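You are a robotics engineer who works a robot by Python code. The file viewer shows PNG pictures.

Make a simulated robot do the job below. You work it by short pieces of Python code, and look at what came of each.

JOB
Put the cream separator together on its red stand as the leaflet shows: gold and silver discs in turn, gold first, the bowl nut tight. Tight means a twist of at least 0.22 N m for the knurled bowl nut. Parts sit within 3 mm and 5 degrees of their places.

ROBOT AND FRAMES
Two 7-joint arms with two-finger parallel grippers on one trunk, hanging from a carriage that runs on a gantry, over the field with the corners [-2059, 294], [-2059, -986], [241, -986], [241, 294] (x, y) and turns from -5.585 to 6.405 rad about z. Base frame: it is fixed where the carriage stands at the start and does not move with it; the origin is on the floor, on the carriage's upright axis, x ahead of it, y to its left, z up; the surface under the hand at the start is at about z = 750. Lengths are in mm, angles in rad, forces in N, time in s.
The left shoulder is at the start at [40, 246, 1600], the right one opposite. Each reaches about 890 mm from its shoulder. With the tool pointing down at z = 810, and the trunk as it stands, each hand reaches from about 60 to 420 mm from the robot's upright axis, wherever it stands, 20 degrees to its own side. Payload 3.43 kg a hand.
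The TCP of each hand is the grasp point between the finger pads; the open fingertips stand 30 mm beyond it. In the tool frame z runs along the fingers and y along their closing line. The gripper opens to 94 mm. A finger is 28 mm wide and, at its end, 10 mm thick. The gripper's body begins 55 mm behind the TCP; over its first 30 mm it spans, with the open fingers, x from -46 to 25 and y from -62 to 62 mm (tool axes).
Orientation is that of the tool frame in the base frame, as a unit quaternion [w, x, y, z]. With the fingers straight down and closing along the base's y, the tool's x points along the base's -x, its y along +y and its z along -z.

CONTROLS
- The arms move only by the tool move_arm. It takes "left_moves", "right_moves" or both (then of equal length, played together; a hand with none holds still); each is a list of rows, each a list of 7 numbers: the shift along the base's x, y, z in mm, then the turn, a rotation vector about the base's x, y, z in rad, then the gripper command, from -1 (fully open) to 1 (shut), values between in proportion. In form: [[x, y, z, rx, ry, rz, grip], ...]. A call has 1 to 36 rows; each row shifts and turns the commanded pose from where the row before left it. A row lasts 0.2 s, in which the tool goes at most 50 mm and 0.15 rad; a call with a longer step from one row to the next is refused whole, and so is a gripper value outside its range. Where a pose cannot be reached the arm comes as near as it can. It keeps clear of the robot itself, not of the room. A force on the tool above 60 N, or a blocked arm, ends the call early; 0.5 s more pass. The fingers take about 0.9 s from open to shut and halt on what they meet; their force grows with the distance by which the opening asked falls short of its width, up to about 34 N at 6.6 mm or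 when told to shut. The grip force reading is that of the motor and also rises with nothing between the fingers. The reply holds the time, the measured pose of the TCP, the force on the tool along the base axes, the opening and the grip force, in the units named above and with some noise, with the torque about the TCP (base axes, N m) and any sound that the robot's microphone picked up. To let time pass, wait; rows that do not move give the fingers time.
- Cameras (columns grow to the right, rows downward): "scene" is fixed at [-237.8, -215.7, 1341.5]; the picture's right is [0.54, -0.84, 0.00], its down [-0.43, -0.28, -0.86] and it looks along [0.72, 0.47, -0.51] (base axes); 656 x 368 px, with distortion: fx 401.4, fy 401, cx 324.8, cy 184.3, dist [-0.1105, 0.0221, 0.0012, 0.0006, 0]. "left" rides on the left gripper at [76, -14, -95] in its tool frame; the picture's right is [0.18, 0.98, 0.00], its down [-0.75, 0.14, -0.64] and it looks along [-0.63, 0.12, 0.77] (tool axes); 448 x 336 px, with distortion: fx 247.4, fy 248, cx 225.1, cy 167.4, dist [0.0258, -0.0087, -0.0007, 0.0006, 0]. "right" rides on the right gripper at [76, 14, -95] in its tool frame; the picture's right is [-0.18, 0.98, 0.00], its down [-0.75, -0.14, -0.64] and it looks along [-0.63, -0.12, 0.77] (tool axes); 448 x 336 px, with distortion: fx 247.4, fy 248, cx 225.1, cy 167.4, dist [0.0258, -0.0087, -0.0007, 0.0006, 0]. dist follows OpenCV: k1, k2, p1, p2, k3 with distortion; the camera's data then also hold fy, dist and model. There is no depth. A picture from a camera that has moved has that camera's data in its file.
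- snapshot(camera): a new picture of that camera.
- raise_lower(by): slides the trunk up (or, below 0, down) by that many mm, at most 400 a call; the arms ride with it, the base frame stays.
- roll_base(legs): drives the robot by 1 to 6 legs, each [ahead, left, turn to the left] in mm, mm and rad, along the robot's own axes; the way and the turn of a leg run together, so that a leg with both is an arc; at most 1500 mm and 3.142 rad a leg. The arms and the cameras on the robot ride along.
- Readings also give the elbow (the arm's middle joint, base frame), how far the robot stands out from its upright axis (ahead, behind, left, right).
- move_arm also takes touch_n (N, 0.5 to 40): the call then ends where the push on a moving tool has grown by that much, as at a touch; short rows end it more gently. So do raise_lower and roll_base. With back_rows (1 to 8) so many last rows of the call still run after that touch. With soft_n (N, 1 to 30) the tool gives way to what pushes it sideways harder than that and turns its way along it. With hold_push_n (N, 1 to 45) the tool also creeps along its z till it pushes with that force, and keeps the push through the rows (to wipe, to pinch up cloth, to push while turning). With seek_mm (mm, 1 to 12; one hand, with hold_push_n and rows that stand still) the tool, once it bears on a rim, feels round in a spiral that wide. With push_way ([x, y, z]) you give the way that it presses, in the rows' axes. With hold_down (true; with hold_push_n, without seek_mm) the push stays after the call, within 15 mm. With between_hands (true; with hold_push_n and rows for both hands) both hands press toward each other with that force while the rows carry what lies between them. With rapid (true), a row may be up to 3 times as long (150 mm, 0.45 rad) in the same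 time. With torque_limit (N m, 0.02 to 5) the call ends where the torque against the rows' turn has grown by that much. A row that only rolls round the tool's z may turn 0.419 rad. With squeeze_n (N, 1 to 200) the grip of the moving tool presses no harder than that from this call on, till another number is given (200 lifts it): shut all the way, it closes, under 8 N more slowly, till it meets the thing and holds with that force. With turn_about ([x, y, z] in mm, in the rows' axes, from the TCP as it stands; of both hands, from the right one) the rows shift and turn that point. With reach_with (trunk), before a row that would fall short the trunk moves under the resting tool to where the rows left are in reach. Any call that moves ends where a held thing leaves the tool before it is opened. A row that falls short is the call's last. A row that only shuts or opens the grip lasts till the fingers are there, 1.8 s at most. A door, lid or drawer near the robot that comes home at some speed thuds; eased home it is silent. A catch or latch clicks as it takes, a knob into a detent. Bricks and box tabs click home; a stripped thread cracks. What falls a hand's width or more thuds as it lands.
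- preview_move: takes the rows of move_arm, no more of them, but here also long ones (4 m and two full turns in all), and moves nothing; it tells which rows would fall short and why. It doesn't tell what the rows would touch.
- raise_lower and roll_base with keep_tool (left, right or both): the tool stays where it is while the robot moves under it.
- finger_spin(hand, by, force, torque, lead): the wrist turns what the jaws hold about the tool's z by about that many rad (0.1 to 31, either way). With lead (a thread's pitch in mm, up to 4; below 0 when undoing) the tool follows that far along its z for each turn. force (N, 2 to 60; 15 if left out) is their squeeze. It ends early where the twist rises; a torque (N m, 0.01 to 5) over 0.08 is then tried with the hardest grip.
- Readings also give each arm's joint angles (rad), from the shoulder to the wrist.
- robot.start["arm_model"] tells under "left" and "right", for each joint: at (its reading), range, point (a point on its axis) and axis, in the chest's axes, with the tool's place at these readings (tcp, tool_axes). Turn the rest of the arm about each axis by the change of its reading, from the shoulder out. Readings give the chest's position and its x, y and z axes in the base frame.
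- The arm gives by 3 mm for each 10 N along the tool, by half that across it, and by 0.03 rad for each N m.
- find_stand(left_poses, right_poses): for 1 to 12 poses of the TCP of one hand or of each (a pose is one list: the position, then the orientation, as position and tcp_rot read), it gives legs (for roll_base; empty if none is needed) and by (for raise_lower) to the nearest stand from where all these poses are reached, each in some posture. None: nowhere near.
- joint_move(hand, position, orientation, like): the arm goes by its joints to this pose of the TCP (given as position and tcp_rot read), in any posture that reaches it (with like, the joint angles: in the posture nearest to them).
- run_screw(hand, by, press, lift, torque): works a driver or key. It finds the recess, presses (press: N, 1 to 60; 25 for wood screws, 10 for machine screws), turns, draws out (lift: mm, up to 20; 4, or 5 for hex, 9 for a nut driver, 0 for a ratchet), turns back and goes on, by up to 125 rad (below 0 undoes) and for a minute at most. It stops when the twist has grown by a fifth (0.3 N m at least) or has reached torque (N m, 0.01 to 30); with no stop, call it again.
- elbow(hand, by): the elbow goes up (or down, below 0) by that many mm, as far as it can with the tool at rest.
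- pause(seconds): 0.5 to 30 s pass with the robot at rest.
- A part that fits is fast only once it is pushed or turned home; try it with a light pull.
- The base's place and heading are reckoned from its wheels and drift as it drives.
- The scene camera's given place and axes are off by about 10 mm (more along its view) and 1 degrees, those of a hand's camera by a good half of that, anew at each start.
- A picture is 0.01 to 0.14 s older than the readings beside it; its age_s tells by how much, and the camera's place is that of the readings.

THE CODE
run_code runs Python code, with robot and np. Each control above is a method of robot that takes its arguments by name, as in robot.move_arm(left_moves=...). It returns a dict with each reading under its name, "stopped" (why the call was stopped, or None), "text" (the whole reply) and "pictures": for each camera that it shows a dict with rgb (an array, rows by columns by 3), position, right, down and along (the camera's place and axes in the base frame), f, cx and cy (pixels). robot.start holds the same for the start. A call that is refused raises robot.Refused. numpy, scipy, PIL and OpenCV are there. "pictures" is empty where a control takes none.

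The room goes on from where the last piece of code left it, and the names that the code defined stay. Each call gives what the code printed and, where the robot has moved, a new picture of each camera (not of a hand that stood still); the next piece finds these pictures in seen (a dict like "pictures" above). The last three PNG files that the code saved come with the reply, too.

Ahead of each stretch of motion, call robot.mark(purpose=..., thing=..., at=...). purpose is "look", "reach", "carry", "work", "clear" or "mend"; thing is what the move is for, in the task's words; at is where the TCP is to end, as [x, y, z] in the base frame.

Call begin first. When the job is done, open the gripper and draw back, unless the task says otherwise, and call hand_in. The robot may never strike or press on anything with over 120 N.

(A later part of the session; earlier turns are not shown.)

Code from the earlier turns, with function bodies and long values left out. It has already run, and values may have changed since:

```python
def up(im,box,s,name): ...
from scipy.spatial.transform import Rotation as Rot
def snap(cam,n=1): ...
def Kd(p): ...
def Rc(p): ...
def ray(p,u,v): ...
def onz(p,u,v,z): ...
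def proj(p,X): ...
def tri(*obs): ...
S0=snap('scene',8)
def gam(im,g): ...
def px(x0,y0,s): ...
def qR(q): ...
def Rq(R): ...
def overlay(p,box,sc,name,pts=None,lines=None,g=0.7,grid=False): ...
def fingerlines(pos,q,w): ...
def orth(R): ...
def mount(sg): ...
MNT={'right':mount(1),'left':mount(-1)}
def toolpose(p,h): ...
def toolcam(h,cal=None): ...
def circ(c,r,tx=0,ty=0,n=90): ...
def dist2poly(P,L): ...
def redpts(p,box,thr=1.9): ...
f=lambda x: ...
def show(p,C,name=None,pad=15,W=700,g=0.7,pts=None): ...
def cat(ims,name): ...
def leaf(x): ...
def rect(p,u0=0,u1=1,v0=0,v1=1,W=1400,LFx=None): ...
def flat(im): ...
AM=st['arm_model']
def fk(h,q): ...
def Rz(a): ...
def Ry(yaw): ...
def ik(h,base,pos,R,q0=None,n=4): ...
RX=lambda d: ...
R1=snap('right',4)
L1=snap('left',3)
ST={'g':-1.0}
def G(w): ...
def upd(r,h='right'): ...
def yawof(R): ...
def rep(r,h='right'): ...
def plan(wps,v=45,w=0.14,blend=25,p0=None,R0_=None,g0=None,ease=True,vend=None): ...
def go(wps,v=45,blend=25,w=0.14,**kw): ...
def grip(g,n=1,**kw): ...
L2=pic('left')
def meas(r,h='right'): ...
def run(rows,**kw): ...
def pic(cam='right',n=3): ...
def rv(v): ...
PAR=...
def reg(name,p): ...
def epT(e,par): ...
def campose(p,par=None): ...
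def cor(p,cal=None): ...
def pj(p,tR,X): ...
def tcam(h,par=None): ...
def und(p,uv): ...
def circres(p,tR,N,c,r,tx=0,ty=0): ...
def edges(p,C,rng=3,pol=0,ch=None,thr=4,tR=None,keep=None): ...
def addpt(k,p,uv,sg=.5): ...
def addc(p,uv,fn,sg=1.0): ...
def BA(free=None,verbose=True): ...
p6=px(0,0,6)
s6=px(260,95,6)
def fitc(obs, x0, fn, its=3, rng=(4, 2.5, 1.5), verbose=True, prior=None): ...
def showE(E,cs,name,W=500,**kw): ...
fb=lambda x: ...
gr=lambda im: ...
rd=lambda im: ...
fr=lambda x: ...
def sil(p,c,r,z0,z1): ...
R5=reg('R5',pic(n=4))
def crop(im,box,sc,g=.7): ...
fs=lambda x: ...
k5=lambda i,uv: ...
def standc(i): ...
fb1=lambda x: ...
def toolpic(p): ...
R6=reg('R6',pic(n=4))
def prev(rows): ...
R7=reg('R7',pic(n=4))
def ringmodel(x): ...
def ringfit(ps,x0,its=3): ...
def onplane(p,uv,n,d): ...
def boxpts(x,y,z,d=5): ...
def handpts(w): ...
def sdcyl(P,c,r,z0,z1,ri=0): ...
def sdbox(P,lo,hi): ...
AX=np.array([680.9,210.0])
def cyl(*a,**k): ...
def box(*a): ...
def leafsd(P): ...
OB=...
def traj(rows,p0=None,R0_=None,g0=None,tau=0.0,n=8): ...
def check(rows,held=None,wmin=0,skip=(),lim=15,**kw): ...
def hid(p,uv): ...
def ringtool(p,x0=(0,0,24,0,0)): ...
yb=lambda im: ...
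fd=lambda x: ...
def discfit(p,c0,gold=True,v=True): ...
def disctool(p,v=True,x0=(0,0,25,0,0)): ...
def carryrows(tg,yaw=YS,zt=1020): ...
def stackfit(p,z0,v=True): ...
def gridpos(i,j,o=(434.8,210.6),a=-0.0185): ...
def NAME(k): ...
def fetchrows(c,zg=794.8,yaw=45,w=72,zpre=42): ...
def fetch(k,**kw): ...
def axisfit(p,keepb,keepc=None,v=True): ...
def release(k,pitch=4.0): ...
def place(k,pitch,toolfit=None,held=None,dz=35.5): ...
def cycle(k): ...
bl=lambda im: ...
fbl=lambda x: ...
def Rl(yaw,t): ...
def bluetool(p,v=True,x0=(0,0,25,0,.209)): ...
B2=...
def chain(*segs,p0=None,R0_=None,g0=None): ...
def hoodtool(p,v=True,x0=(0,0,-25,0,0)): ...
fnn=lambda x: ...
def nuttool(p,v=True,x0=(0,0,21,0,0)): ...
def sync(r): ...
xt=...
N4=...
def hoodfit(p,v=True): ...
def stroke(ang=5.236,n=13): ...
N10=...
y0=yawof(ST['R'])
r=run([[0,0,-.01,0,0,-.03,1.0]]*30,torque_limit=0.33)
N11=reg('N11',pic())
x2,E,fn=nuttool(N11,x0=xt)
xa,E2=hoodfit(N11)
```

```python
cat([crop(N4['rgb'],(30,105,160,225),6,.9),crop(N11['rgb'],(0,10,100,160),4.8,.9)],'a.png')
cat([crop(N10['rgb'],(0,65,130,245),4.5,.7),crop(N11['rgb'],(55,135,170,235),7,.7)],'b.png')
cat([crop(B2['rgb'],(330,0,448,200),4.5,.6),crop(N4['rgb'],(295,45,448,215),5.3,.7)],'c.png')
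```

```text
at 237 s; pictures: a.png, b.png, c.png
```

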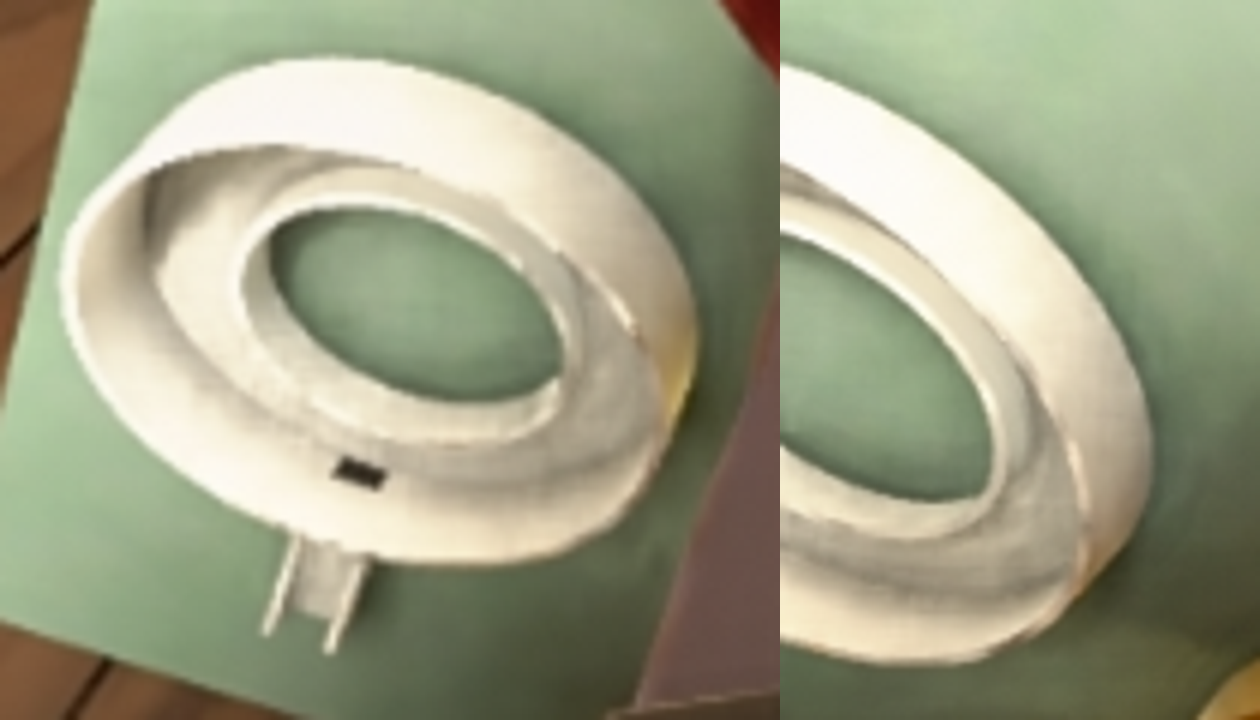

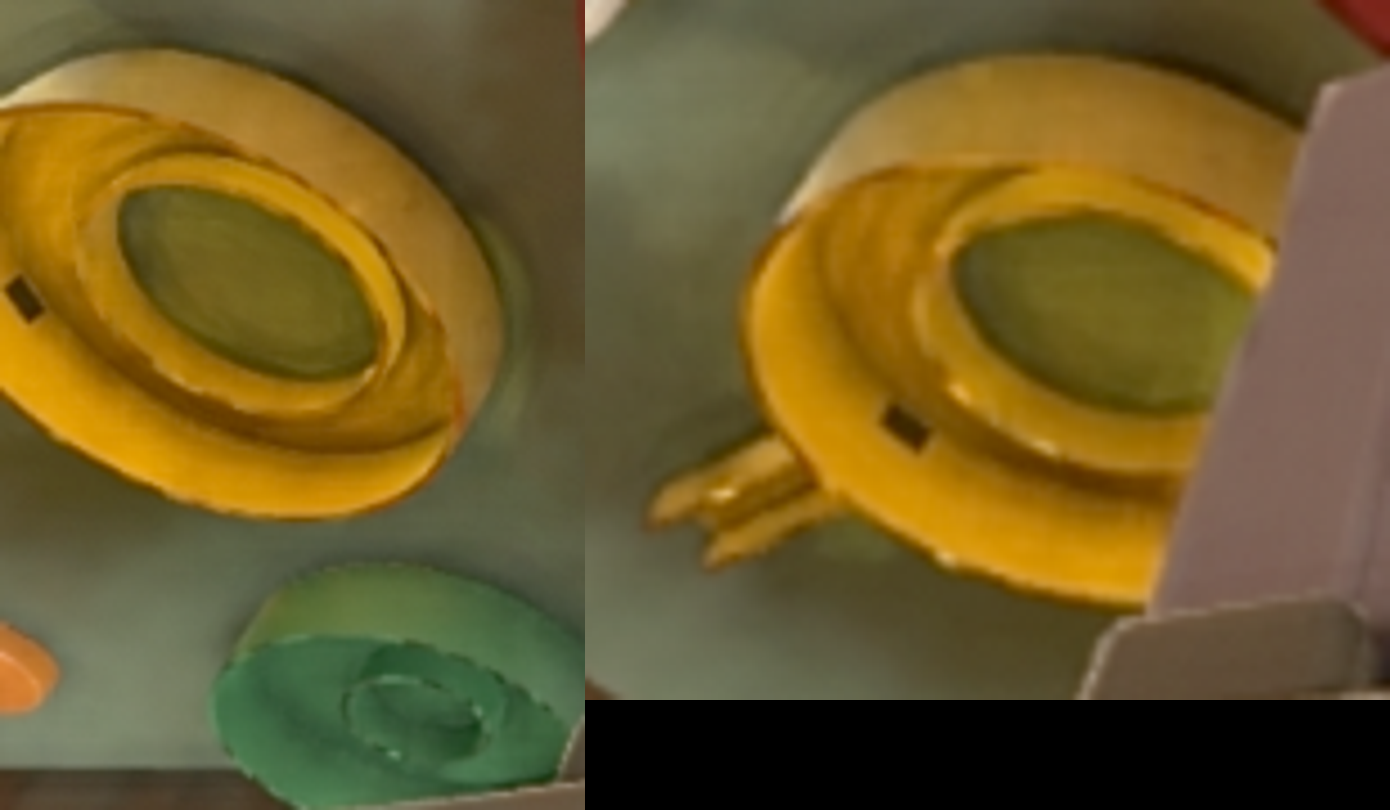

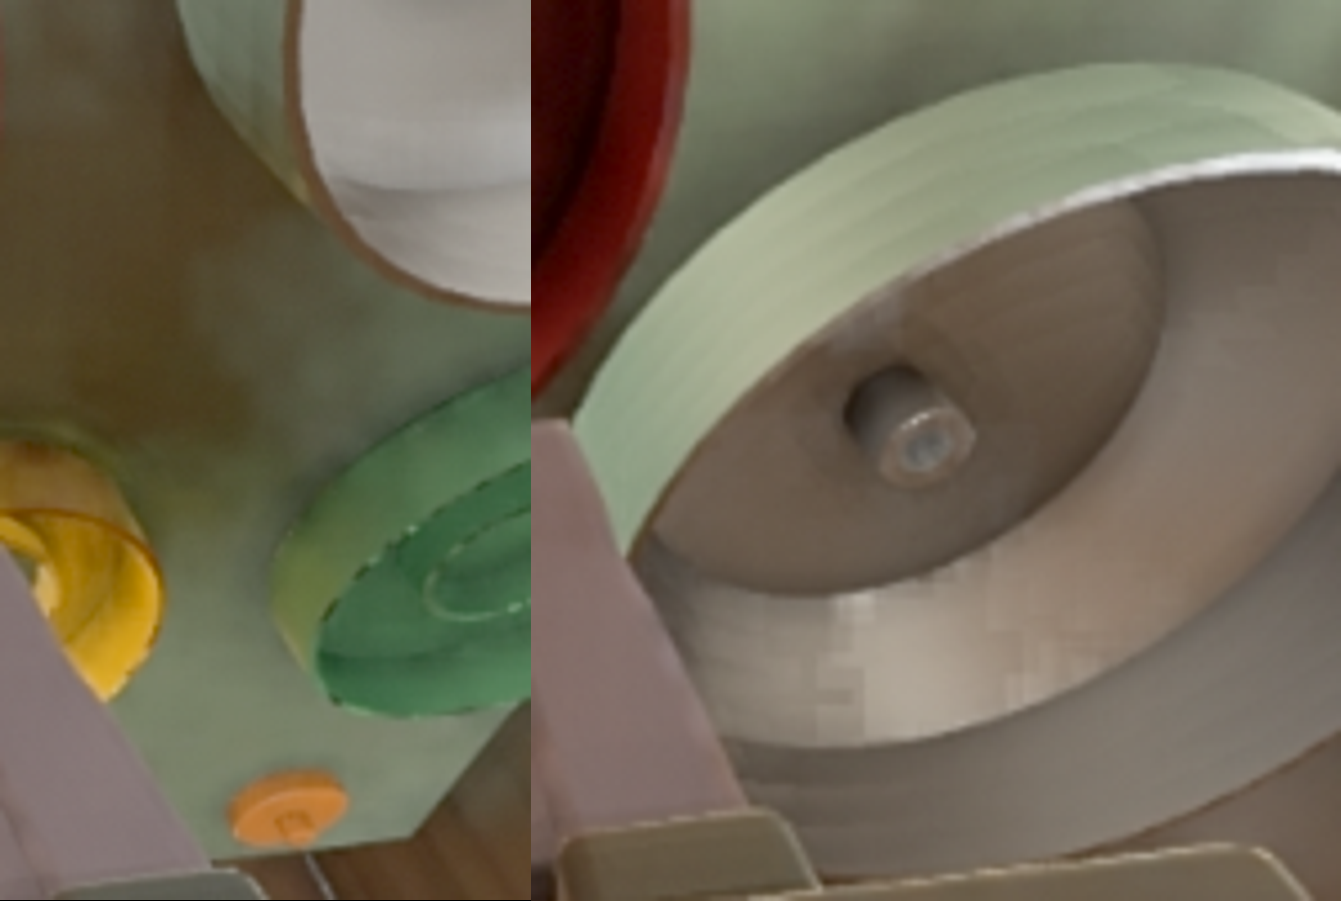

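```python
pa=px(30,105,6); pb=px(0,65,4.5); pc=px(55,135,7); pd=px(330,0,4.5); pe=px(295,45,5.3)
def initc(p,uvs,z):
    P=np.array([onz(cor(p),*uv,z) for uv in uvs])[:,:2]; A=np.c_[2*P,np.ones(len(P))]; s_=np.linalg.lstsq(A,(P**2).sum(1),rcond=None)[0]; return s_[:2],np.sqrt(s_[2]+s_[:2]@s_[:2])
print('white bottom',initc(N4,[pa(*a) for a in((200,93),(330,56),(480,95),(620,185),(698,330))],750))
for z in(780,785,790): print('white top',z,initc(N4,[pa(*a) for a in((60,285),(130,165),(290,143),(480,195),(660,400),(600,535),(450,563),(200,490))],z))
print('yellow bottom',initc(N10,[pb(*a) for a in((50,75),(160,48),(300,95),(430,195),(502,320))],750))
for z in(780,785,790): print('yellow top',z,initc(N10,[pb(*a) for a in((60,100),(230,140),(400,270),(465,405),(400,497),(280,520),(100,468))],z))
print('green bottom',initc(N10,[pb(*a) for a in((262,605),(330,572),(410,563),(510,590),(580,630))],750))
for z in(785,790,795): print('green top',z,initc(N10,[pb(*a) for a in((212,700),(240,655),(330,634),(440,655),(560,725),(285,800))],z))
for z in(850,855,860): print('tank',z,initc(N4,[pe(a-531,b) for a,b in((632,555),(740,385),(900,275),(1100,188),(1300,148),(1300,745),(1130,835))],z))
print('float',tri((cor(B2),*pd(289,811)),(cor(R1),*p6(45,1283)),(cor(S0),*s6(613,107))))
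```

```text
white bottom (array([963.3, 136. ]), np.float64(77.0927066297292))
white top 780 (array([969.5, 135.1]), np.float64(76.97566642791338))
white top 785 (array([964. , 135.5]), np.float64(75.7566513716559))
white top 790 (array([958.5, 136. ]), np.float64(74.53763631539877))
yellow bottom (array([934.1, 338.9]), np.float64(77.20168696039556))
yellow top 780 (array([938.1, 340.9]), np.float64(77.46475401963296))
yellow top 785 (array([933.8, 337.4]), np.float64(76.15336409878361))
yellow top 790 (array([929.6, 333.9]), np.float64(74.84197417793423))
green bottom (array([936.3, 551.6]), np.float64(81.07642553101763))
green top 785 (array([941.6, 549. ]), np.float64(74.1936384907641))
green top 790 (array([937.2, 541.9]), np.float64(72.91599579095742))
green top 795 (array([932.8, 534.7]), np.float64(71.63835309112771))
tank 850 (array([663.2, 446.8]), np.float64(102.32916342308154))
tank 855 (array([662.4, 441.1]), np.float64(100.24700811765229))
tank 860 (array([661.6, 435.4]), np.float64(98.16485281221784))
float (array([1125.6,  531.5,  763. ]), [3.3, 1.1, 2.6])
at 237 s; pictures: none, as the robot has not moved
```

```python
def near(p,c,flag=True):
    t=campose(p)[0]; d=np.arctan2(t[1]-c[1],t[0]-c[0])
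    return lambda i,uv:(np.cos(i*2*np.pi/72-d)>0.25)==flag if flag else np.cos(i*2*np.pi/72-d)<0.1
def free(p):
    im=p['rgb'].astype(float)
    return lambda uv:(p['cam']=='scene' or uv[1]<246-uv[0]*0.11-4) and not (p['cam']!='scene' and 140<uv[0]<325 and uv[1]>95)
def both(*fs): return lambda i,uv:all(f(i,uv) for f in fs)
def fr_(p): f=free(p); return lambda i,uv:f(uv)
ftr=lambda x:[((x[0],x[1],x[2]),x[3]),((x[0],x[1],750),x[4]),((x[0],x[1],x[5]),x[6]),((x[0],x[1],750),x[7])]
def trayfit(ps,x0,prior=(4,4,3,2,2,4,3,3)):
    obs=[]
    for p in ps:
        obs+=[(p,0,dict(keep=both(near(p,x0,False),fr_(p)))),(p,1,dict(keep=both(near(p,x0),fr_(p)))),(p,2,dict(keep=both(near(p,x0),fr_(p)))),(p,3,dict(keep=both(near(p,x0,False),fr_(p))))]
    return fitc(obs,x0,ftr,rng=(3.5,2,1.5),prior=prior)
xw,E=trayfit([N4,R5,R6,R7,N11],[963.5,135.8,785,76,76,770,46,46]); showE(E,ftr(xw),'a.png',W=380,pad=5,g=1)
xy_,E=trayfit([N10,R6,R7,N11],[934,338,785,76,76,770,46,46]); showE(E,ftr(xy_),'b.png',W=450,pad=5)
B=[circ((938,546,788),74),circ((938,546,750),74),circ((938,546,785),30)]
cat([show(p,B,W=450,pad=5) for p in(N10,B2,R1,S0)],'c.png')
```

```text
[960.46, 136.293, 787.95, 74.191, 75.855, 766.535, 42.279, 42.379] n [39, 22, 31, 38, 29, 16, 30, 39, 19, 29, 30, 38, 14, 25, 26, 21, 10, 24, 23, 15] mad 0.26
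[931.735, 336.189, 786.65, 73.522, 75.619, 764.74, 41.625, 42.394] n [24, 31, 31, 39, 15, 10, 8, 14, 18, 11, 11, 19, 27, 14, 17, 27] mad 0.24
at 237 s; pictures: a.png, b.png, c.png
```

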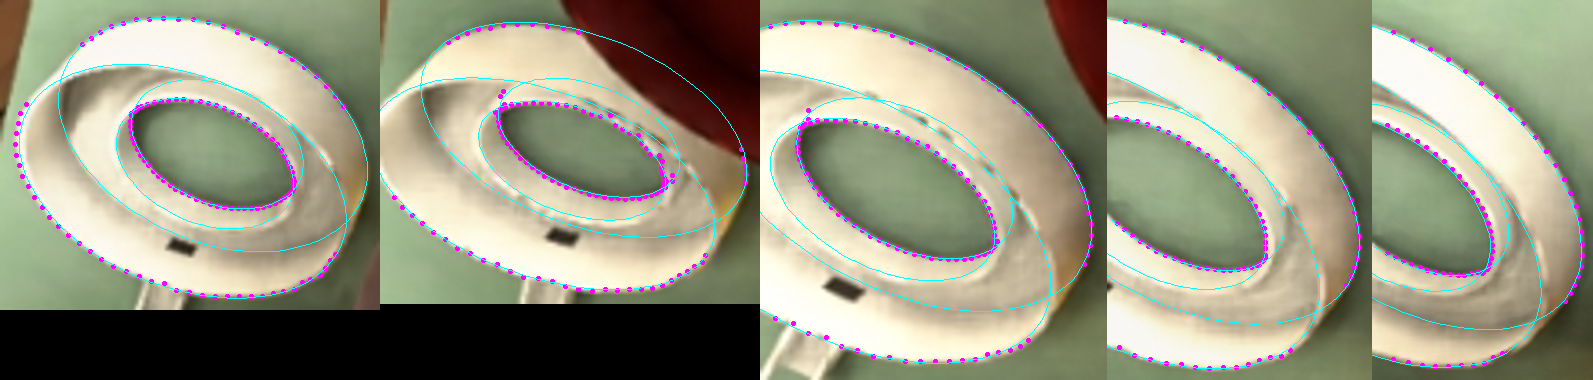

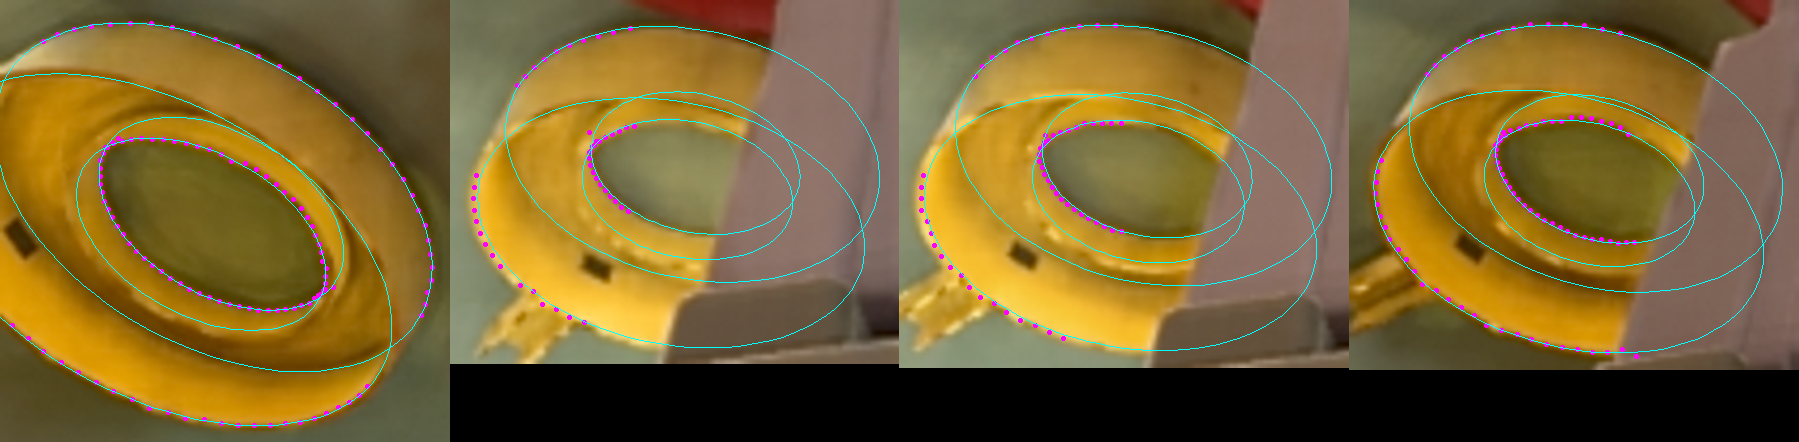

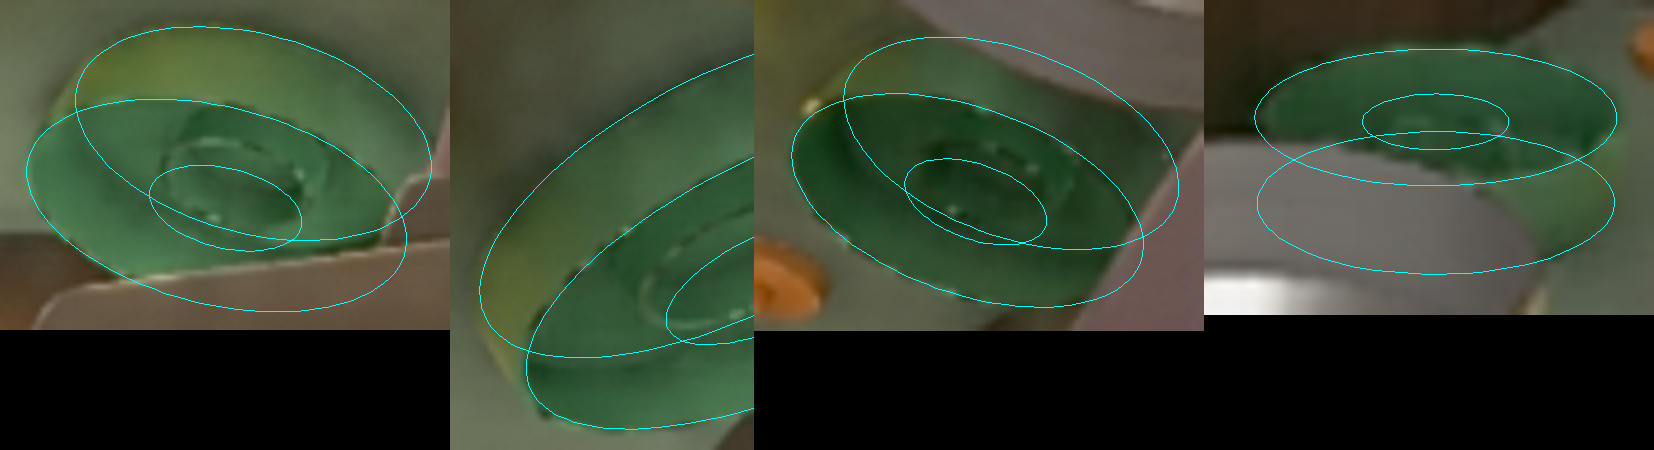

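```python
reg('L1',L1);reg('L2',L2)
cat([crop(L1['rgb'],(180,90,448,230),3),crop(L2['rgb'],(180,110,448,250),3)],'a.png')
crop(S0['rgb'],(0,90,170,368),4,.6).save('b.png')
crop(R1['rgb'],(0,130,448,250),3.3,.6).save('c.png')
print(tri((cor(L1),250,140),(cor(L2),256,178),(cor(S0),79,249)))
```

```text
(array([  9.4, 620.6, 793.6]), [1.0, 2.9, 3.9])
at 237 s; pictures: a.png, b.png, c.png
```

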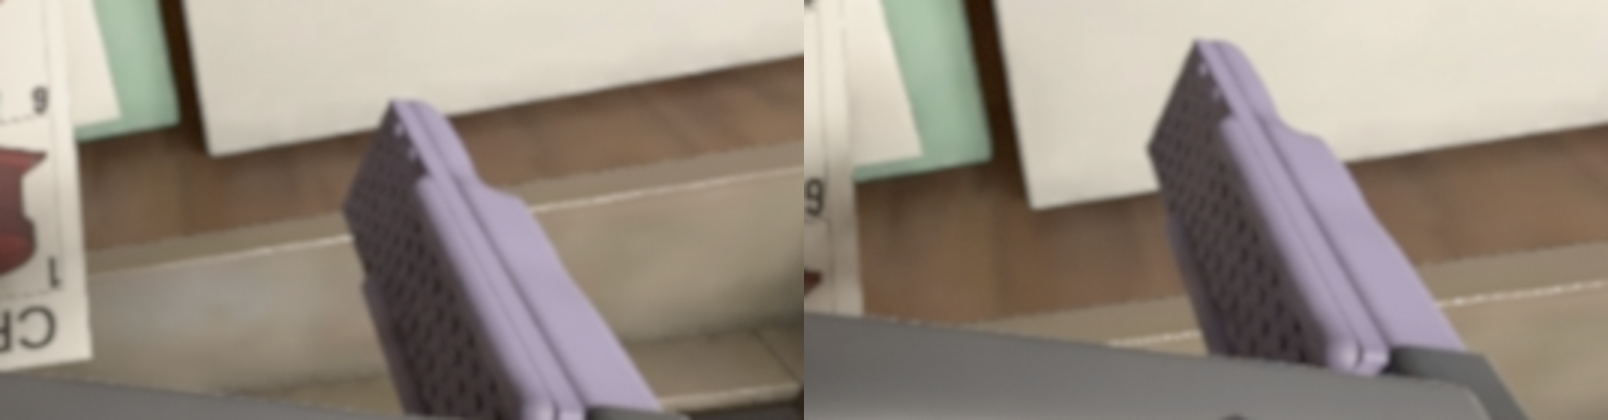

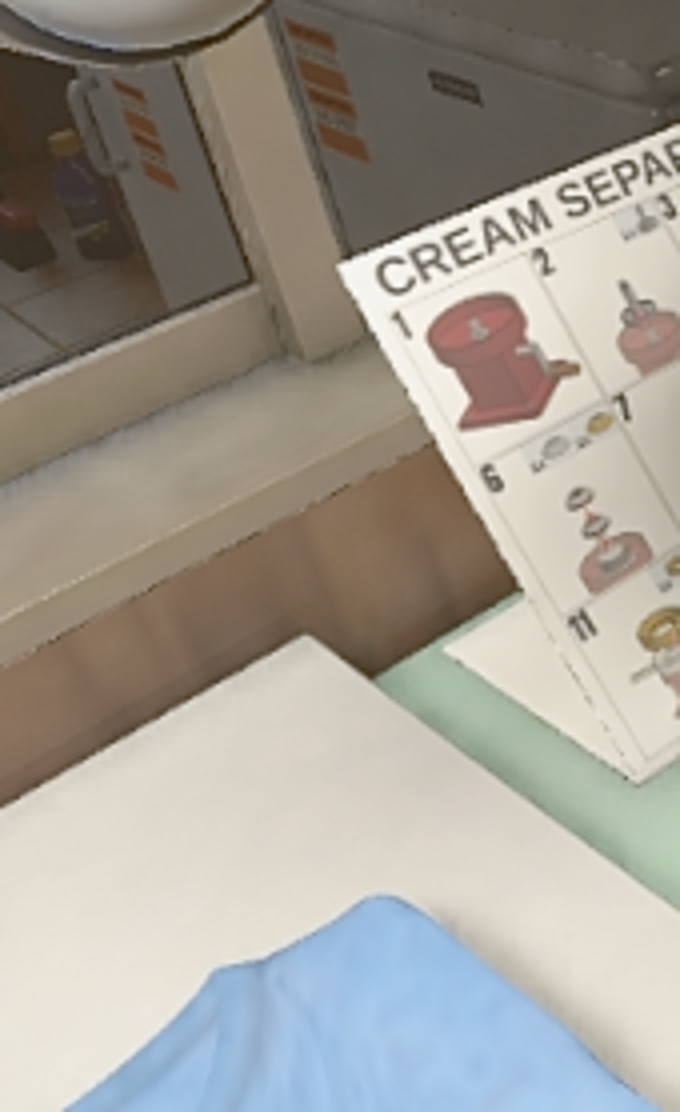

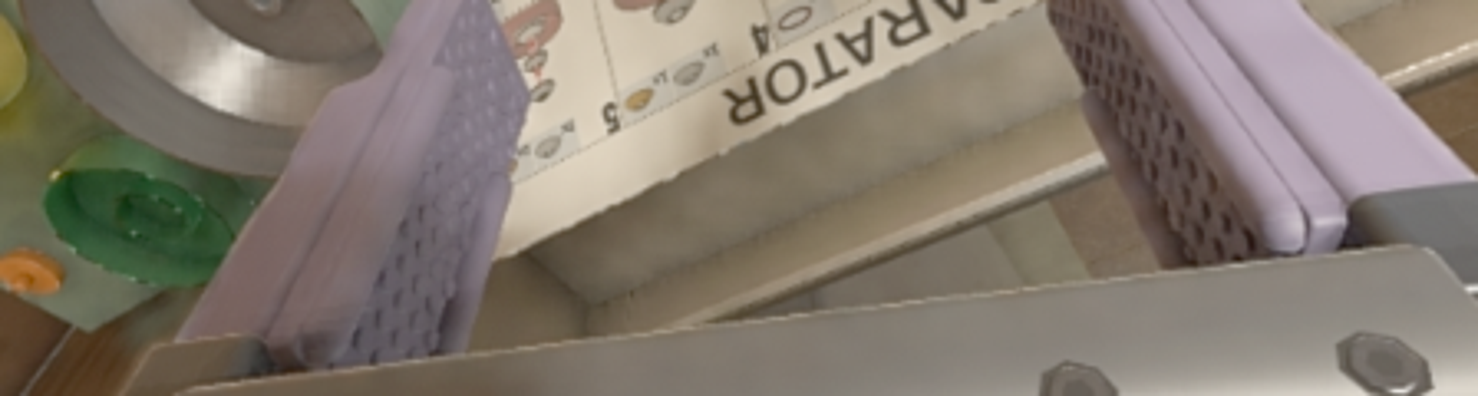

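```python
d=PAR['plug'][:2]-AX; print('plug azimuth',np.degrees(np.arctan2(d[1],d[0])),np.linalg.norm(d))
for z in(755,760,765,770):
    a=onz(cor(N4),*pa(266,636),z);b=onz(cor(N4),*pa(329,653),z); m=(a+b)/2-[960.5,136.3,0]; port=onz(cor(N4),*pa(360,473),z)-[960.5,136.3,0]
    a2=onz(cor(N11),*pc(650-585,528),z);b2=onz(cor(N11),*pc(708-585,568),z); m2=(a2+b2)/2-[931.7,336.2,0]; port2=onz(cor(N11),*pc(905-585,428),z)-[931.7,336.2,0]
    f=lambda m:(round(float(np.hypot(*m[:2])),1),round(float(np.degrees(np.arctan2(m[1],m[0]))),1))
    print(z,'white tip',f(m),np.linalg.norm(a-b).round(1),'port',f(port),'yellow tip',f(m2),'port',f(port2))
print('stand heading',np.degrees(np.arctan2(*( (PAR['screw']-PAR['screw2'])[[0,1]]*[-1,1]))),PAR['screw'],PAR['screw2'])
def longrows(wps,p0=None,R0_=None,g=0.):
    p=ST['p'] if p0 is None else p0;R=ST['R'] if R0_ is None else R0_; out=[]
    for q,Rn in wps:
        out.append([*map(float,np.array(q)-p),*map(float,Rot.from_matrix(Rn@R.T).as_rotvec()),g]); p=np.array(q,float);R=Rn
    return out
def pol(c,r,a): return np.array(c[:2],float)+r*np.array([np.cos(np.radians(a)),np.sin(np.radians(a))])
WC=np.array([960.5,136.3]); dz=115
for phi,sg in((180,-1),(180,1),(225,-1),(270,-1),(135,-1),(135,1)):
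    psi=phi+90*sg; g=pol(WC,73.5,phi); pl=pol(AX,73.5,phi-160); y0=yawof(ST['R'])
    W=[((681,208,1030),Ry(y0)),((*((g+AX)/2),1030),Ry((y0+psi)/2)),((*g,955),Ry(psi)),((*g,795+dz),Ry(psi)),((*g,900+dz),Ry(psi-10)),((*((g+pl)/2),1020+dz),Ry(psi-80)),((*pl,1015+dz),Ry(psi-160)),((*pl,935+dz),Ry(psi-160))]
    print(phi,psi,end=' '); prev(longrows(W))
```

```text
plug azimuth -158.61538595520605 124.90512325003287
755 white tip (176.3, 2.9) 20.6 port (78.6, 2.7) yellow tip (170.2, 5.2) port (77.5, 4.9)
760 white tip (168.8, 3.1) 20.3 port (72.5, 3.2) yellow tip (163.0, 4.3) port (71.8, 2.8)
765 white tip (161.3, 3.3) 20.0 port (66.4, 3.9) yellow tip (155.7, 3.3) port (66.1, 0.3)
770 white tip (153.8, 3.6) 19.7 port (60.4, 4.6) yellow tip (148.6, 2.2) port (60.6, -2.7)
stand heading -0.17000657395059462 [626.  267.1 762.9] [625.7 154.4 761.9]
180 90 right hand would fall short: row 7, 8 (row 7: joint 5, 7 at its end (1 is at the shoulder); short by 69.0 mm and 1.134 rad; another posture of the arm reaches the last pose; with reach_with the robot looks for a place from which the rows are in reach)
180 270 every row is in reach
225 135 right hand would fall short: row 7, 8 (row 7: joint 5, 7 at its end (1 is at the shoulder); short by 56.0 mm and 0.559 rad; another posture of the arm reaches the last pose; with reach_with the robot looks for a place from which the rows are in reach)
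270 180 right hand would fall short: row 7 (row 7: joint 5, 7 at its end (1 is at the shoulder); short by 11.0 mm and 0.07 rad; another posture of the arm reaches the last pose; with reach_with the robot looks for a place from which the rows are in reach)
135 45 right hand would fall short: row 6, 7, 8 (row 6: joint 5, 7 at its end (1 is at the shoulder); short by 36.0 mm and 0.314 rad; another posture of the arm reaches the last pose; with reach_with the robot looks for a place from which the rows are in reach)
135 225 every row is in reach
at 237 s; pictures: scene
```

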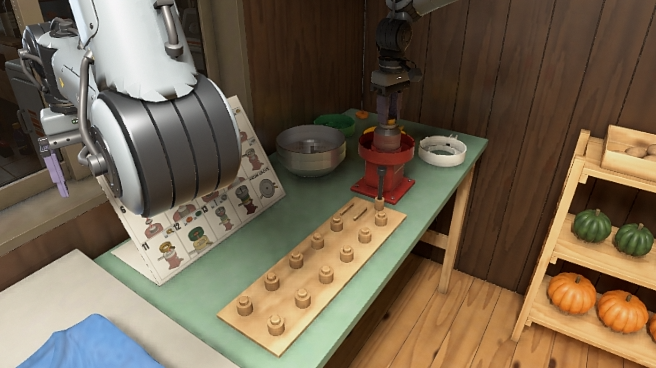

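```python
YC=np.array([931.7,336.2])
for phi in(180,170,160,190):
    psi=phi-90; g=pol(WC,73.5,phi); pl=pol(AX,73.5,phi+196.6); y0=yawof(ST['R'])
    W=[((681,208,1030),Ry(y0)),((*((g+AX)/2),1030),Ry((y0+psi)/2)),((*g,955),Ry(psi)),((*g,795+dz),Ry(psi)),((*g,900+dz),Ry(psi+10)),((*((g+pl)/2),1020+dz),Ry(psi+100)),((*pl,1015+dz),Ry(psi+196.6)),((*pl,935+dz),Ry(psi+196.6)),((*pl,1000+dz),Ry(psi+196.6))]
    g2=pol(YC,73.5,200); p2=pol(AX,73.5,177)
    W+=[((*g2,900+dz),Ry(290)),((*g2,795+dz),Ry(290)),((*g2,1000+dz),Ry(285)),((*p2,1015+dz),Ry(267)),((*p2,965+dz),Ry(267))]
    print(phi,psi,end=' '); prev(longrows(W))
pL,RL=meas(ST['r'],'left'); print(pL,yawof(RL))
Rg=Rl(15,12); cp=np.array([565,164.4,867.]); tL=cp-Rg@np.array([0,0,19.])
print(robot.preview_move(left_moves=longrows([((300,290,1070),Rl(40,6)),(tL-Rg[:,2]*45+[0,0,dz],Rg),(tL+[0,0,dz],Rg)],p0=pL,R0_=RL))['text'])
```

```text
180 90 every row is in reach
170 80 every row is in reach
160 70 every row is in reach
190 100 every row is in reach
[  20.9  408.2 1057.5] 68.19536807262607
left hand would fall short: row 2, 3 (row 2: the arm would meet the robot's body; short by 108.0 mm and 0.175 rad; no clear posture reaches the last pose from here; it does with the tool turned by [-0.262, -0.454, -0.07] rad about the base axes; with reach_with the robot looks for a place from which the rows are in reach)
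at 237 s; pictures: scene
```

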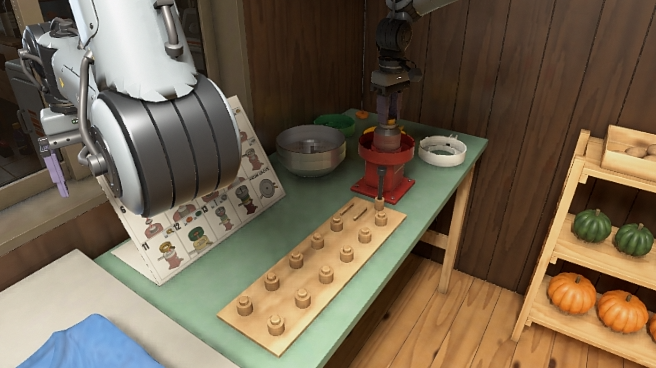

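```python
def pose7(p,R): return [*map(float,p),*map(float,Rq(R))]
g=pol(WC,73.5,190); pl=pol(AX,73.5,26.6)
Lp=[pose7((565,164.4,886),Ry(20)),pose7((565,164.4,950),Ry(20))]
Rp_=[pose7((*g,792),Ry(100)),pose7((*pl,1015),Ry(296.6)),pose7((*pl,932),Ry(296.6))]
print(robot.find_stand(left_poses=Lp,right_poses=Rp_)['text'])
print(robot.find_stand(right_poses=[pose7((1126,532,783),Ry(20))])['text'])
print(robot.find_stand(right_poses=[pose7((1115,528,781),Rl(20,25))])['text'])
print(robot.find_stand(left_poses=[pose7((681,210,1130),Ry(0)),pose7((681,210,1230),Ry(0))])['text'])
print(ST['r']['robot x, y, heading'],ST['r']['right_elbow'])
```

```text
legs: [[20.3, -48.3, 0.0], [0.0, 0.0, -0.262]]
by: -300.0
legs: None
by: None
legs: [[239.6, 39.2, 0.0], [0.0, 0.0, 0.262]]
by: -500.0
legs: [[-6.4, -58.9, 0.0], [0.0, 0.0, -0.524]]
by: -100.0
[189.8, 53.8, 1.189] [717.1, -61.3, 1352.8]
at 237 s; pictures: scene
```

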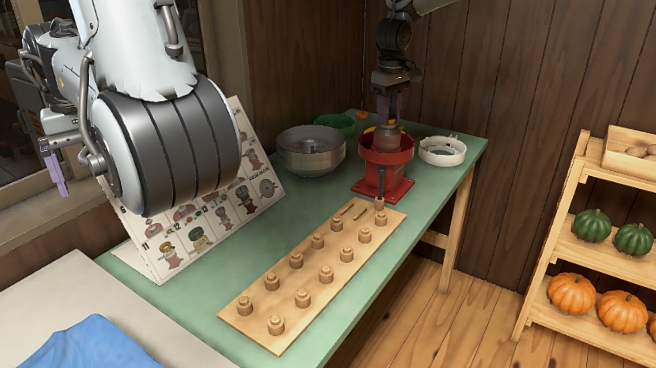

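```python
for h in AM: AM[h]['range'][1][0]=-0.10
def tryik(base,items):
    print(base)
    for h,n,p,R in items:
        e,m,q,el=ik(h,np.array(base,float),p,R,n=5); print('  ',h[0],n,'err %.1f margin %.2f'%(e,m),np.round(q,2).tolist(),el.round(0))
IA=[('left','plug',(565,164.4,886),Ry(20)),('left','plugup',(565,164.4,1030),Ry(20)),('right','white',(*g,792),Ry(100)),('right','whitehi',(*pl,1015),Ry(296.6)),('right','whitelo',(*pl,932),Ry(296.6))]
for b in([241,70,1400,35],[241,90,1400,42]): tryik(b,IA)
GC=np.array([938,546.])
IB=[('right','yellow',(*pol(YC,73.5,150),792),Ry(240)),('right','green',(*pol(GC,73.5,215),792),Ry(305)),('right','tank',(662,448,795),Ry(0))]
tryik([241,294,1400,85],IB)
for z,t in((1320,25),(1280,25),(1280,15),(1340,35)):
    Rg=Rl(20,t); tryik([241,294,z,85],[('right','float%d'%t,np.array([1126,532,757])-Rg@[0,0,26],Rg)])
```

```text
[241, 70, 1400, 35]
   l plug err 9.5 margin 0.00 [0.11, -0.1, -0.98, 1.53, 0.24, -1.67, 0.48] [ 212.  278. 1070.]
   l plugup err 16.5 margin 0.00 [0.26, -0.1, -1.06, 1.8, 0.39, -2.01, 0.44] [ 250.  303. 1081.]
   r white err 0.0 margin 0.31 [0.56, 0.21, -0.06, 0.66, -0.55, -1.17, -0.68] [ 621.  -49. 1136.]
   r whitehi err 0.0 margin 0.00 [0.38, 0.07, -0.42, 1.63, 0.52, -2.01, 1.61] [ 547.  -29. 1097.]
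   r whitelo err 0.0 margin 0.11 [0.35, 0.01, -0.44, 1.42, 0.78, -1.79, 1.36] [ 526.  -20. 1091.]
[241, 90, 1400, 42]
   l plug err 34.3 margin 0.00 [0.11, -0.1, -1.09, 1.53, 0.09, -1.62, 0.61] [ 186.  289. 1069.]
   l plugup err 36.5 margin 0.00 [0.35, -0.1, -1.29, 1.79, 0.67, -2.01, 0.28] [ 240.  335. 1089.]
   r white err 0.0 margin 0.37 [0.36, 0.27, 0.19, 0.91, -0.64, -1.26, -0.67] [ 606.  -43. 1106.]
   r whitehi err 4.4 margin 0.00 [0.2, -0.01, -0.05, 1.82, 0.0, -2.01, 1.89] [ 505.    3. 1074.]
   r whitelo err 0.0 margin 0.17 [0.21, 0.13, -0.32, 1.61, 0.75, -1.84, 1.4] [ 531.  -24. 1076.]
[241, 294, 1400, 85]
   r yellow err 0.0 margin 0.82 [-0.33, 1.43, -0.87, 1.43, -0.37, -0.0, -1.23] [ 820.  279. 1325.]
   r green err 0.0 margin 0.23 [0.07, 0.13, 1.02, 1.27, -0.04, -1.41, 1.46] [ 563.  346. 1070.]
   r tank err 0.0 margin 0.37 [-0.57, 0.31, 0.39, 1.77, -1.1, -1.05, 2.33] [ 592.  156. 1116.]
[241, 294, 1320, 85]
   r float25 err 0.0 margin 0.54 [0.26, 0.68, 0.92, 0.57, -0.18, -0.83, 0.26] [ 729.  374. 1086.]
[241, 294, 1280, 85]
   r float25 err 0.0 margin 0.67 [0.31, 0.57, 1.09, 0.81, 0.03, -1.02, -0.07] [ 703.  391. 1027.]
[241, 294, 1280, 85]
   r float15 err 0.0 margin 0.47 [0.47, 0.73, 1.04, 0.5, 0.16, -1.08, -0.21] [ 745.  412. 1078.]
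[241, 294, 1340, 85]
   r float35 err 0.0 margin 0.58 [0.05, 0.77, 0.46, 0.61, -0.31, -0.5, 0.9] [ 737.  331. 1107.]
at 237 s; pictures: none, as the robot has not moved
```

```python
ST['h']='right'; STS={'right':ST,'left':{'h':'left','g':-1.0,'p':pL,'R':RL}}; EP={'n':1}
def use(h):
    global ST; ST=STS[h]
def meas(r,h=None):
    h=h or ST['h']; p=r['pictures'].get(h) or robot.snapshot(camera=h)['pictures'][h]
    a,Ra=toolpose(p,h); b=np.array(r[h+'_position']); Rb=qR(r[h+'_tcp_rot'])
    return (a+b)/2,Rot.from_matrix([Ra,Rb]).mean().as_matrix()
def rep(r,h=None):
    h=h or ST['h']; s_=STS[h]
    print(h[0],'t',r['time'],'stop',r['stopped'] and r['stopped'][:90],'tcp',s_['p'],'yaw %.1f'%yawof(s_['R']),'zax',np.round(s_['R'][:,2],3).tolist(),'F',r[h+'_force'],'T',r[h+'_wrist_torque'],'w',r[h+'_gripper_width'],'gf',r[h+'_grasp_force'],'q',np.round(r[h+'_joint angles'],2).tolist(),'elbow',r[h+'_elbow'],'chest',r['chest position'][2])
    ex=[l for l in r['text'].split('\n') if not l.startswith(('time','left_','right_','trunk travel','robot x','stands out','chest ','stops so far','stopped in')) and 'joints allow' not in l]
    if ex: print('  >>',ex)
def book(r,h,rows,kw):
    s_=STS[h]; s_['g']=rows[-1][6]; s_['r']=r; pp=s_['p']+np.sum(np.array(rows)[:,:3],0); Rp=s_['R']
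    for x in rows: Rp=rv(x[3:6])@Rp
    m,Rm=meas(r,h); e=m-pp; er=Rot.from_matrix(Rm@Rp.T).as_rotvec()
    if r['stopped'] or np.linalg.norm(e)>3.5 or np.linalg.norm(er)>.03 or 'hold_push_n' in kw or 'soft_n' in kw: s_['p'],s_['R']=m,Rm
    else: s_['p']=pp+.4*e; s_['R']=rv(.5*er)@Rp
    rep(r,h); print('  err',e,np.round(er,4).tolist())
def run(rows,**kw):
    rows=[list(map(float,x)) for x in rows]; r=robot.move_arm(**{ST['h']+'_moves':rows},**kw); book(r,ST['h'],rows,kw); return r
def pad2(L,R_):
    n=max(len(L),len(R_)); return [x+[[0,0,0,0,0,0,x[-1][6]]]*(n-len(x)) for x in(L,R_)]
def run2(L,R_,**kw):
    L,R_=pad2(L,R_); r=robot.move_arm(left_moves=L,right_moves=R_,**kw); book(r,'left',L,kw); book(r,'right',R_,kw); return r
def prev(rows):
    t=robot.preview_move(**{ST['h']+'_moves':rows})['text']; print(t); return t.strip().startswith('every row is in reach')
def prev2(L,R_):
    L,R_=pad2(L,R_); t=robot.preview_move(left_moves=L,right_moves=R_)['text']; print(t); return t.strip().startswith('every row is in reach')
def sync(r):
    for h in STS: STS[h]['r']=r; STS[h]['p'],STS[h]['R']=meas(r,h); rep(r,h)
    print('  base',r['robot x, y, heading']); return r
def pic(cam=None,n=3):
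    cam=cam or ST['h']; p=snap(cam,n);p['cam']=cam;p['ep']=EP['n'] if cam!='scene' else 0
    if cam!='scene':
        s_=STS[cam]; M,t=MNT[cam]; p['position']=s_['p']+s_['R']@t; p['right'],p['down'],p['along']=(s_['R']@M).T; p['tp']=s_['p'].copy();p['tR']=s_['R'].copy()
    return p
def toolpic(p):
    q=dict(p); M,t=MNT[p['cam']]; q['position']=t; q['right'],q['down'],q['along']=M.T; q['Rn']=M; q['name']='tool'; q['ep']=-1; return q
_hp=handpts
def handpts(w):
    o=dict(_hp(w))
    if ST['h']=='left': o['cam']=o['cam']*[1,-1,1]
    return o
def legto(x,y,th,r=None):
    b=np.array((r or ST['r'])['robot x, y, heading']); d=np.radians(th)-b[2]; D=Rz(-b[2]-d/2)[:2,:2]@(np.array([x,y])-b[:2])/np.sinc(d/2/np.pi); return [float(D[0]),float(D[1]),float(d)]
OB['bowl4']=cyl(AX,18,880,965)
OB['white']=cyl(WC,75.5,750,788); OB['yellow']=cyl(YC,75.5,750,788); OB['green']=cyl(GC,75.5,750,790); OB['tank']=cyl((662.7,446),103,790,853); OB['crank']=box((730,195,760),(815,225,850))
OB['counter']=box((-600,-200,0),(12,625,815)); OB['wall']=box((-600,635,0),(1300,700,2500)); OB['wall2']=box((1200,-900,0),(1300,700,2500))
tryik([239,65,1385,30],[('left','plug',np.array([565,164.4,867])-Rl(0,15)@[0,0,19],Rl(0,15)),('right','white',(*pol(WC,73.5,200),792),Ry(110))])
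print(legto(239,65,30))
robot.mark(purpose='clear',thing='bowl nut',at=[680,208,1035])
r=run([[0,0,0,0,0,0,G(48)],[0,0,18,0,0,0,G(48)],[0,0,22,0,0,0,G(40)],[0,0,11,0,0,0,G(34)]])
N12=reg('N12',pic(n=4)); up(gam(N12['rgb'],.6),(130,0,340,170),5.5,'a.png')
```

```text
[239, 65, 1385, 30]
   l plug err 0.0 margin 0.19 [0.09, 0.09, -0.94, 1.74, -0.22, -1.48, 0.65] [ 190.  328. 1048.]
   r white err 0.0 margin 0.27 [0.69, 0.17, -0.18, 0.51, -0.59, -1.12, -0.82] [ 629.  -55. 1147.]
[41.459047305522674, -30.38561818189946, -0.6654012244017012]
r t 238.2 stop None tcp [ 679.9  208.3 1034.8] yaw 74.3 zax [0.001, -0.002, -1.0] F [0.4, 0.4, 0.1] T [0.01, -0.01, -0.04] w 33.4 gf 0.0 q [0.15, 1.12, -0.59, 1.84, -1.28, -0.54, 1.82] elbow [725.4, -64.8, 1375.6] chest 1534.3
  err [-0.5 -0.1 -0.4] [0.0015, -0.0025, -0.0006]
at 238 s; pictures: scene, right, a.png
```

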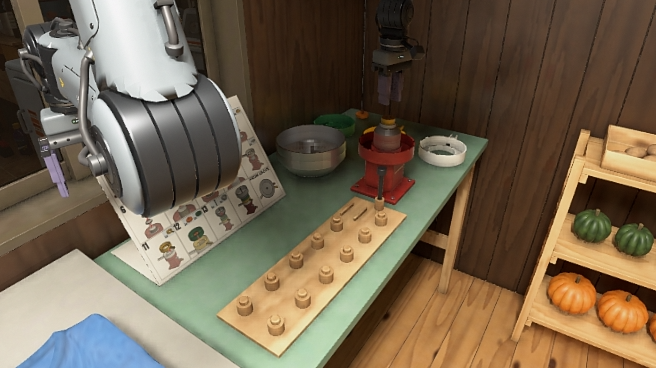

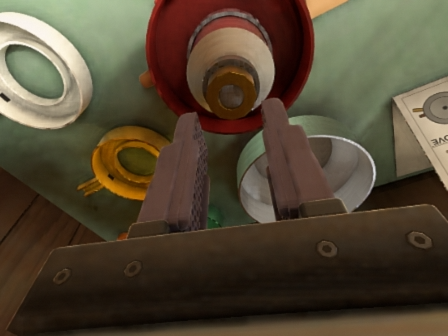

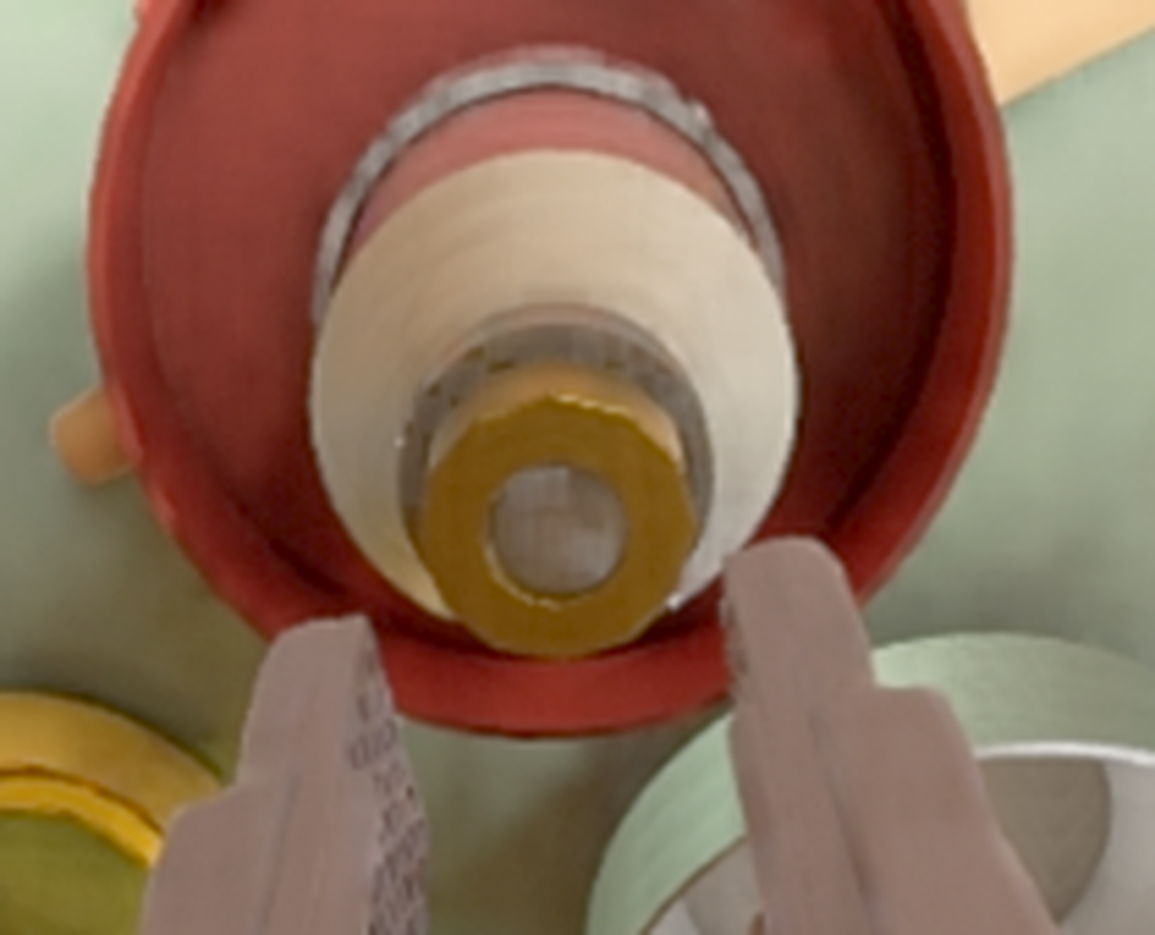

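```python
robot.mark(purpose='reach',thing='white spout',at=[891,111,792])
r=sync(robot.roll_base(legs=[legto(239,65,30)]))
dz=r['chest position'][2]-1385
RgL=Rl(0,15); cp=np.array([565,164.4,867.]); tL=cp-RgL@np.array([0,0,19.])
use('left'); L=plan([((430,290,1075),Rl(15,8),G(70)),(tL-RgL[:,2]*42+[0,0,dz],RgL,G(50))],blend=40,v=42)
use('right'); gw=pol(WC,73.5,200); Rr=plan([((*gw,845+dz),Ry(110),G(24))],v=42)
prev2(L,Rr); print(len(L),len(Rr))
use('left'); prev(L+[[*map(float,RgL[:,2]*42),0,0,0,G(50)]])
use('right'); pl=pol(AX,73.5,200+196.6)
prev(longrows([((*gw,845+dz),Ry(110)),((*gw,792+dz),Ry(110)),((*gw,900+dz),Ry(120)),((*((gw+pl)/2),1020+dz),Ry(210)),((*pl,1015+dz),Ry(306.6)),((*pl,930+dz),Ry(306.6))]))
```

```text
r t 240.5 stop None tcp [ 719.6 -114.9 1034.7] yaw 36.3 zax [-0.0, -0.001, -1.0] F [1.0, 0.9, 1.4] T [-0.03, 0.0, -0.01] w 33.4 gf 0.0 q [0.15, 1.12, -0.59, 1.84, -1.28, -0.54, 1.82] elbow [589.0, -360.0, 1376.2] chest 1534.3
l t 240.5 stop None tcp [ 322.3  446.3 1058.7] yaw 30.3 zax [-0.001, -0.001, -1.0] F [0.0, 0.3, 0.9] T [0.0, -0.01, 0.02] w 94.1 gf 0.1 q [-0.48, -0.06, 0.13, 2.22, 0.06, -1.74, -0.21] elbow [44.3, 217.9, 1220.6] chest 1534.3
  base [241.5, 62.5, 0.531]
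every row is in reach
10 11
every row is in reach
every row is in reach
at 240 s; pictures: scene, right, left
```

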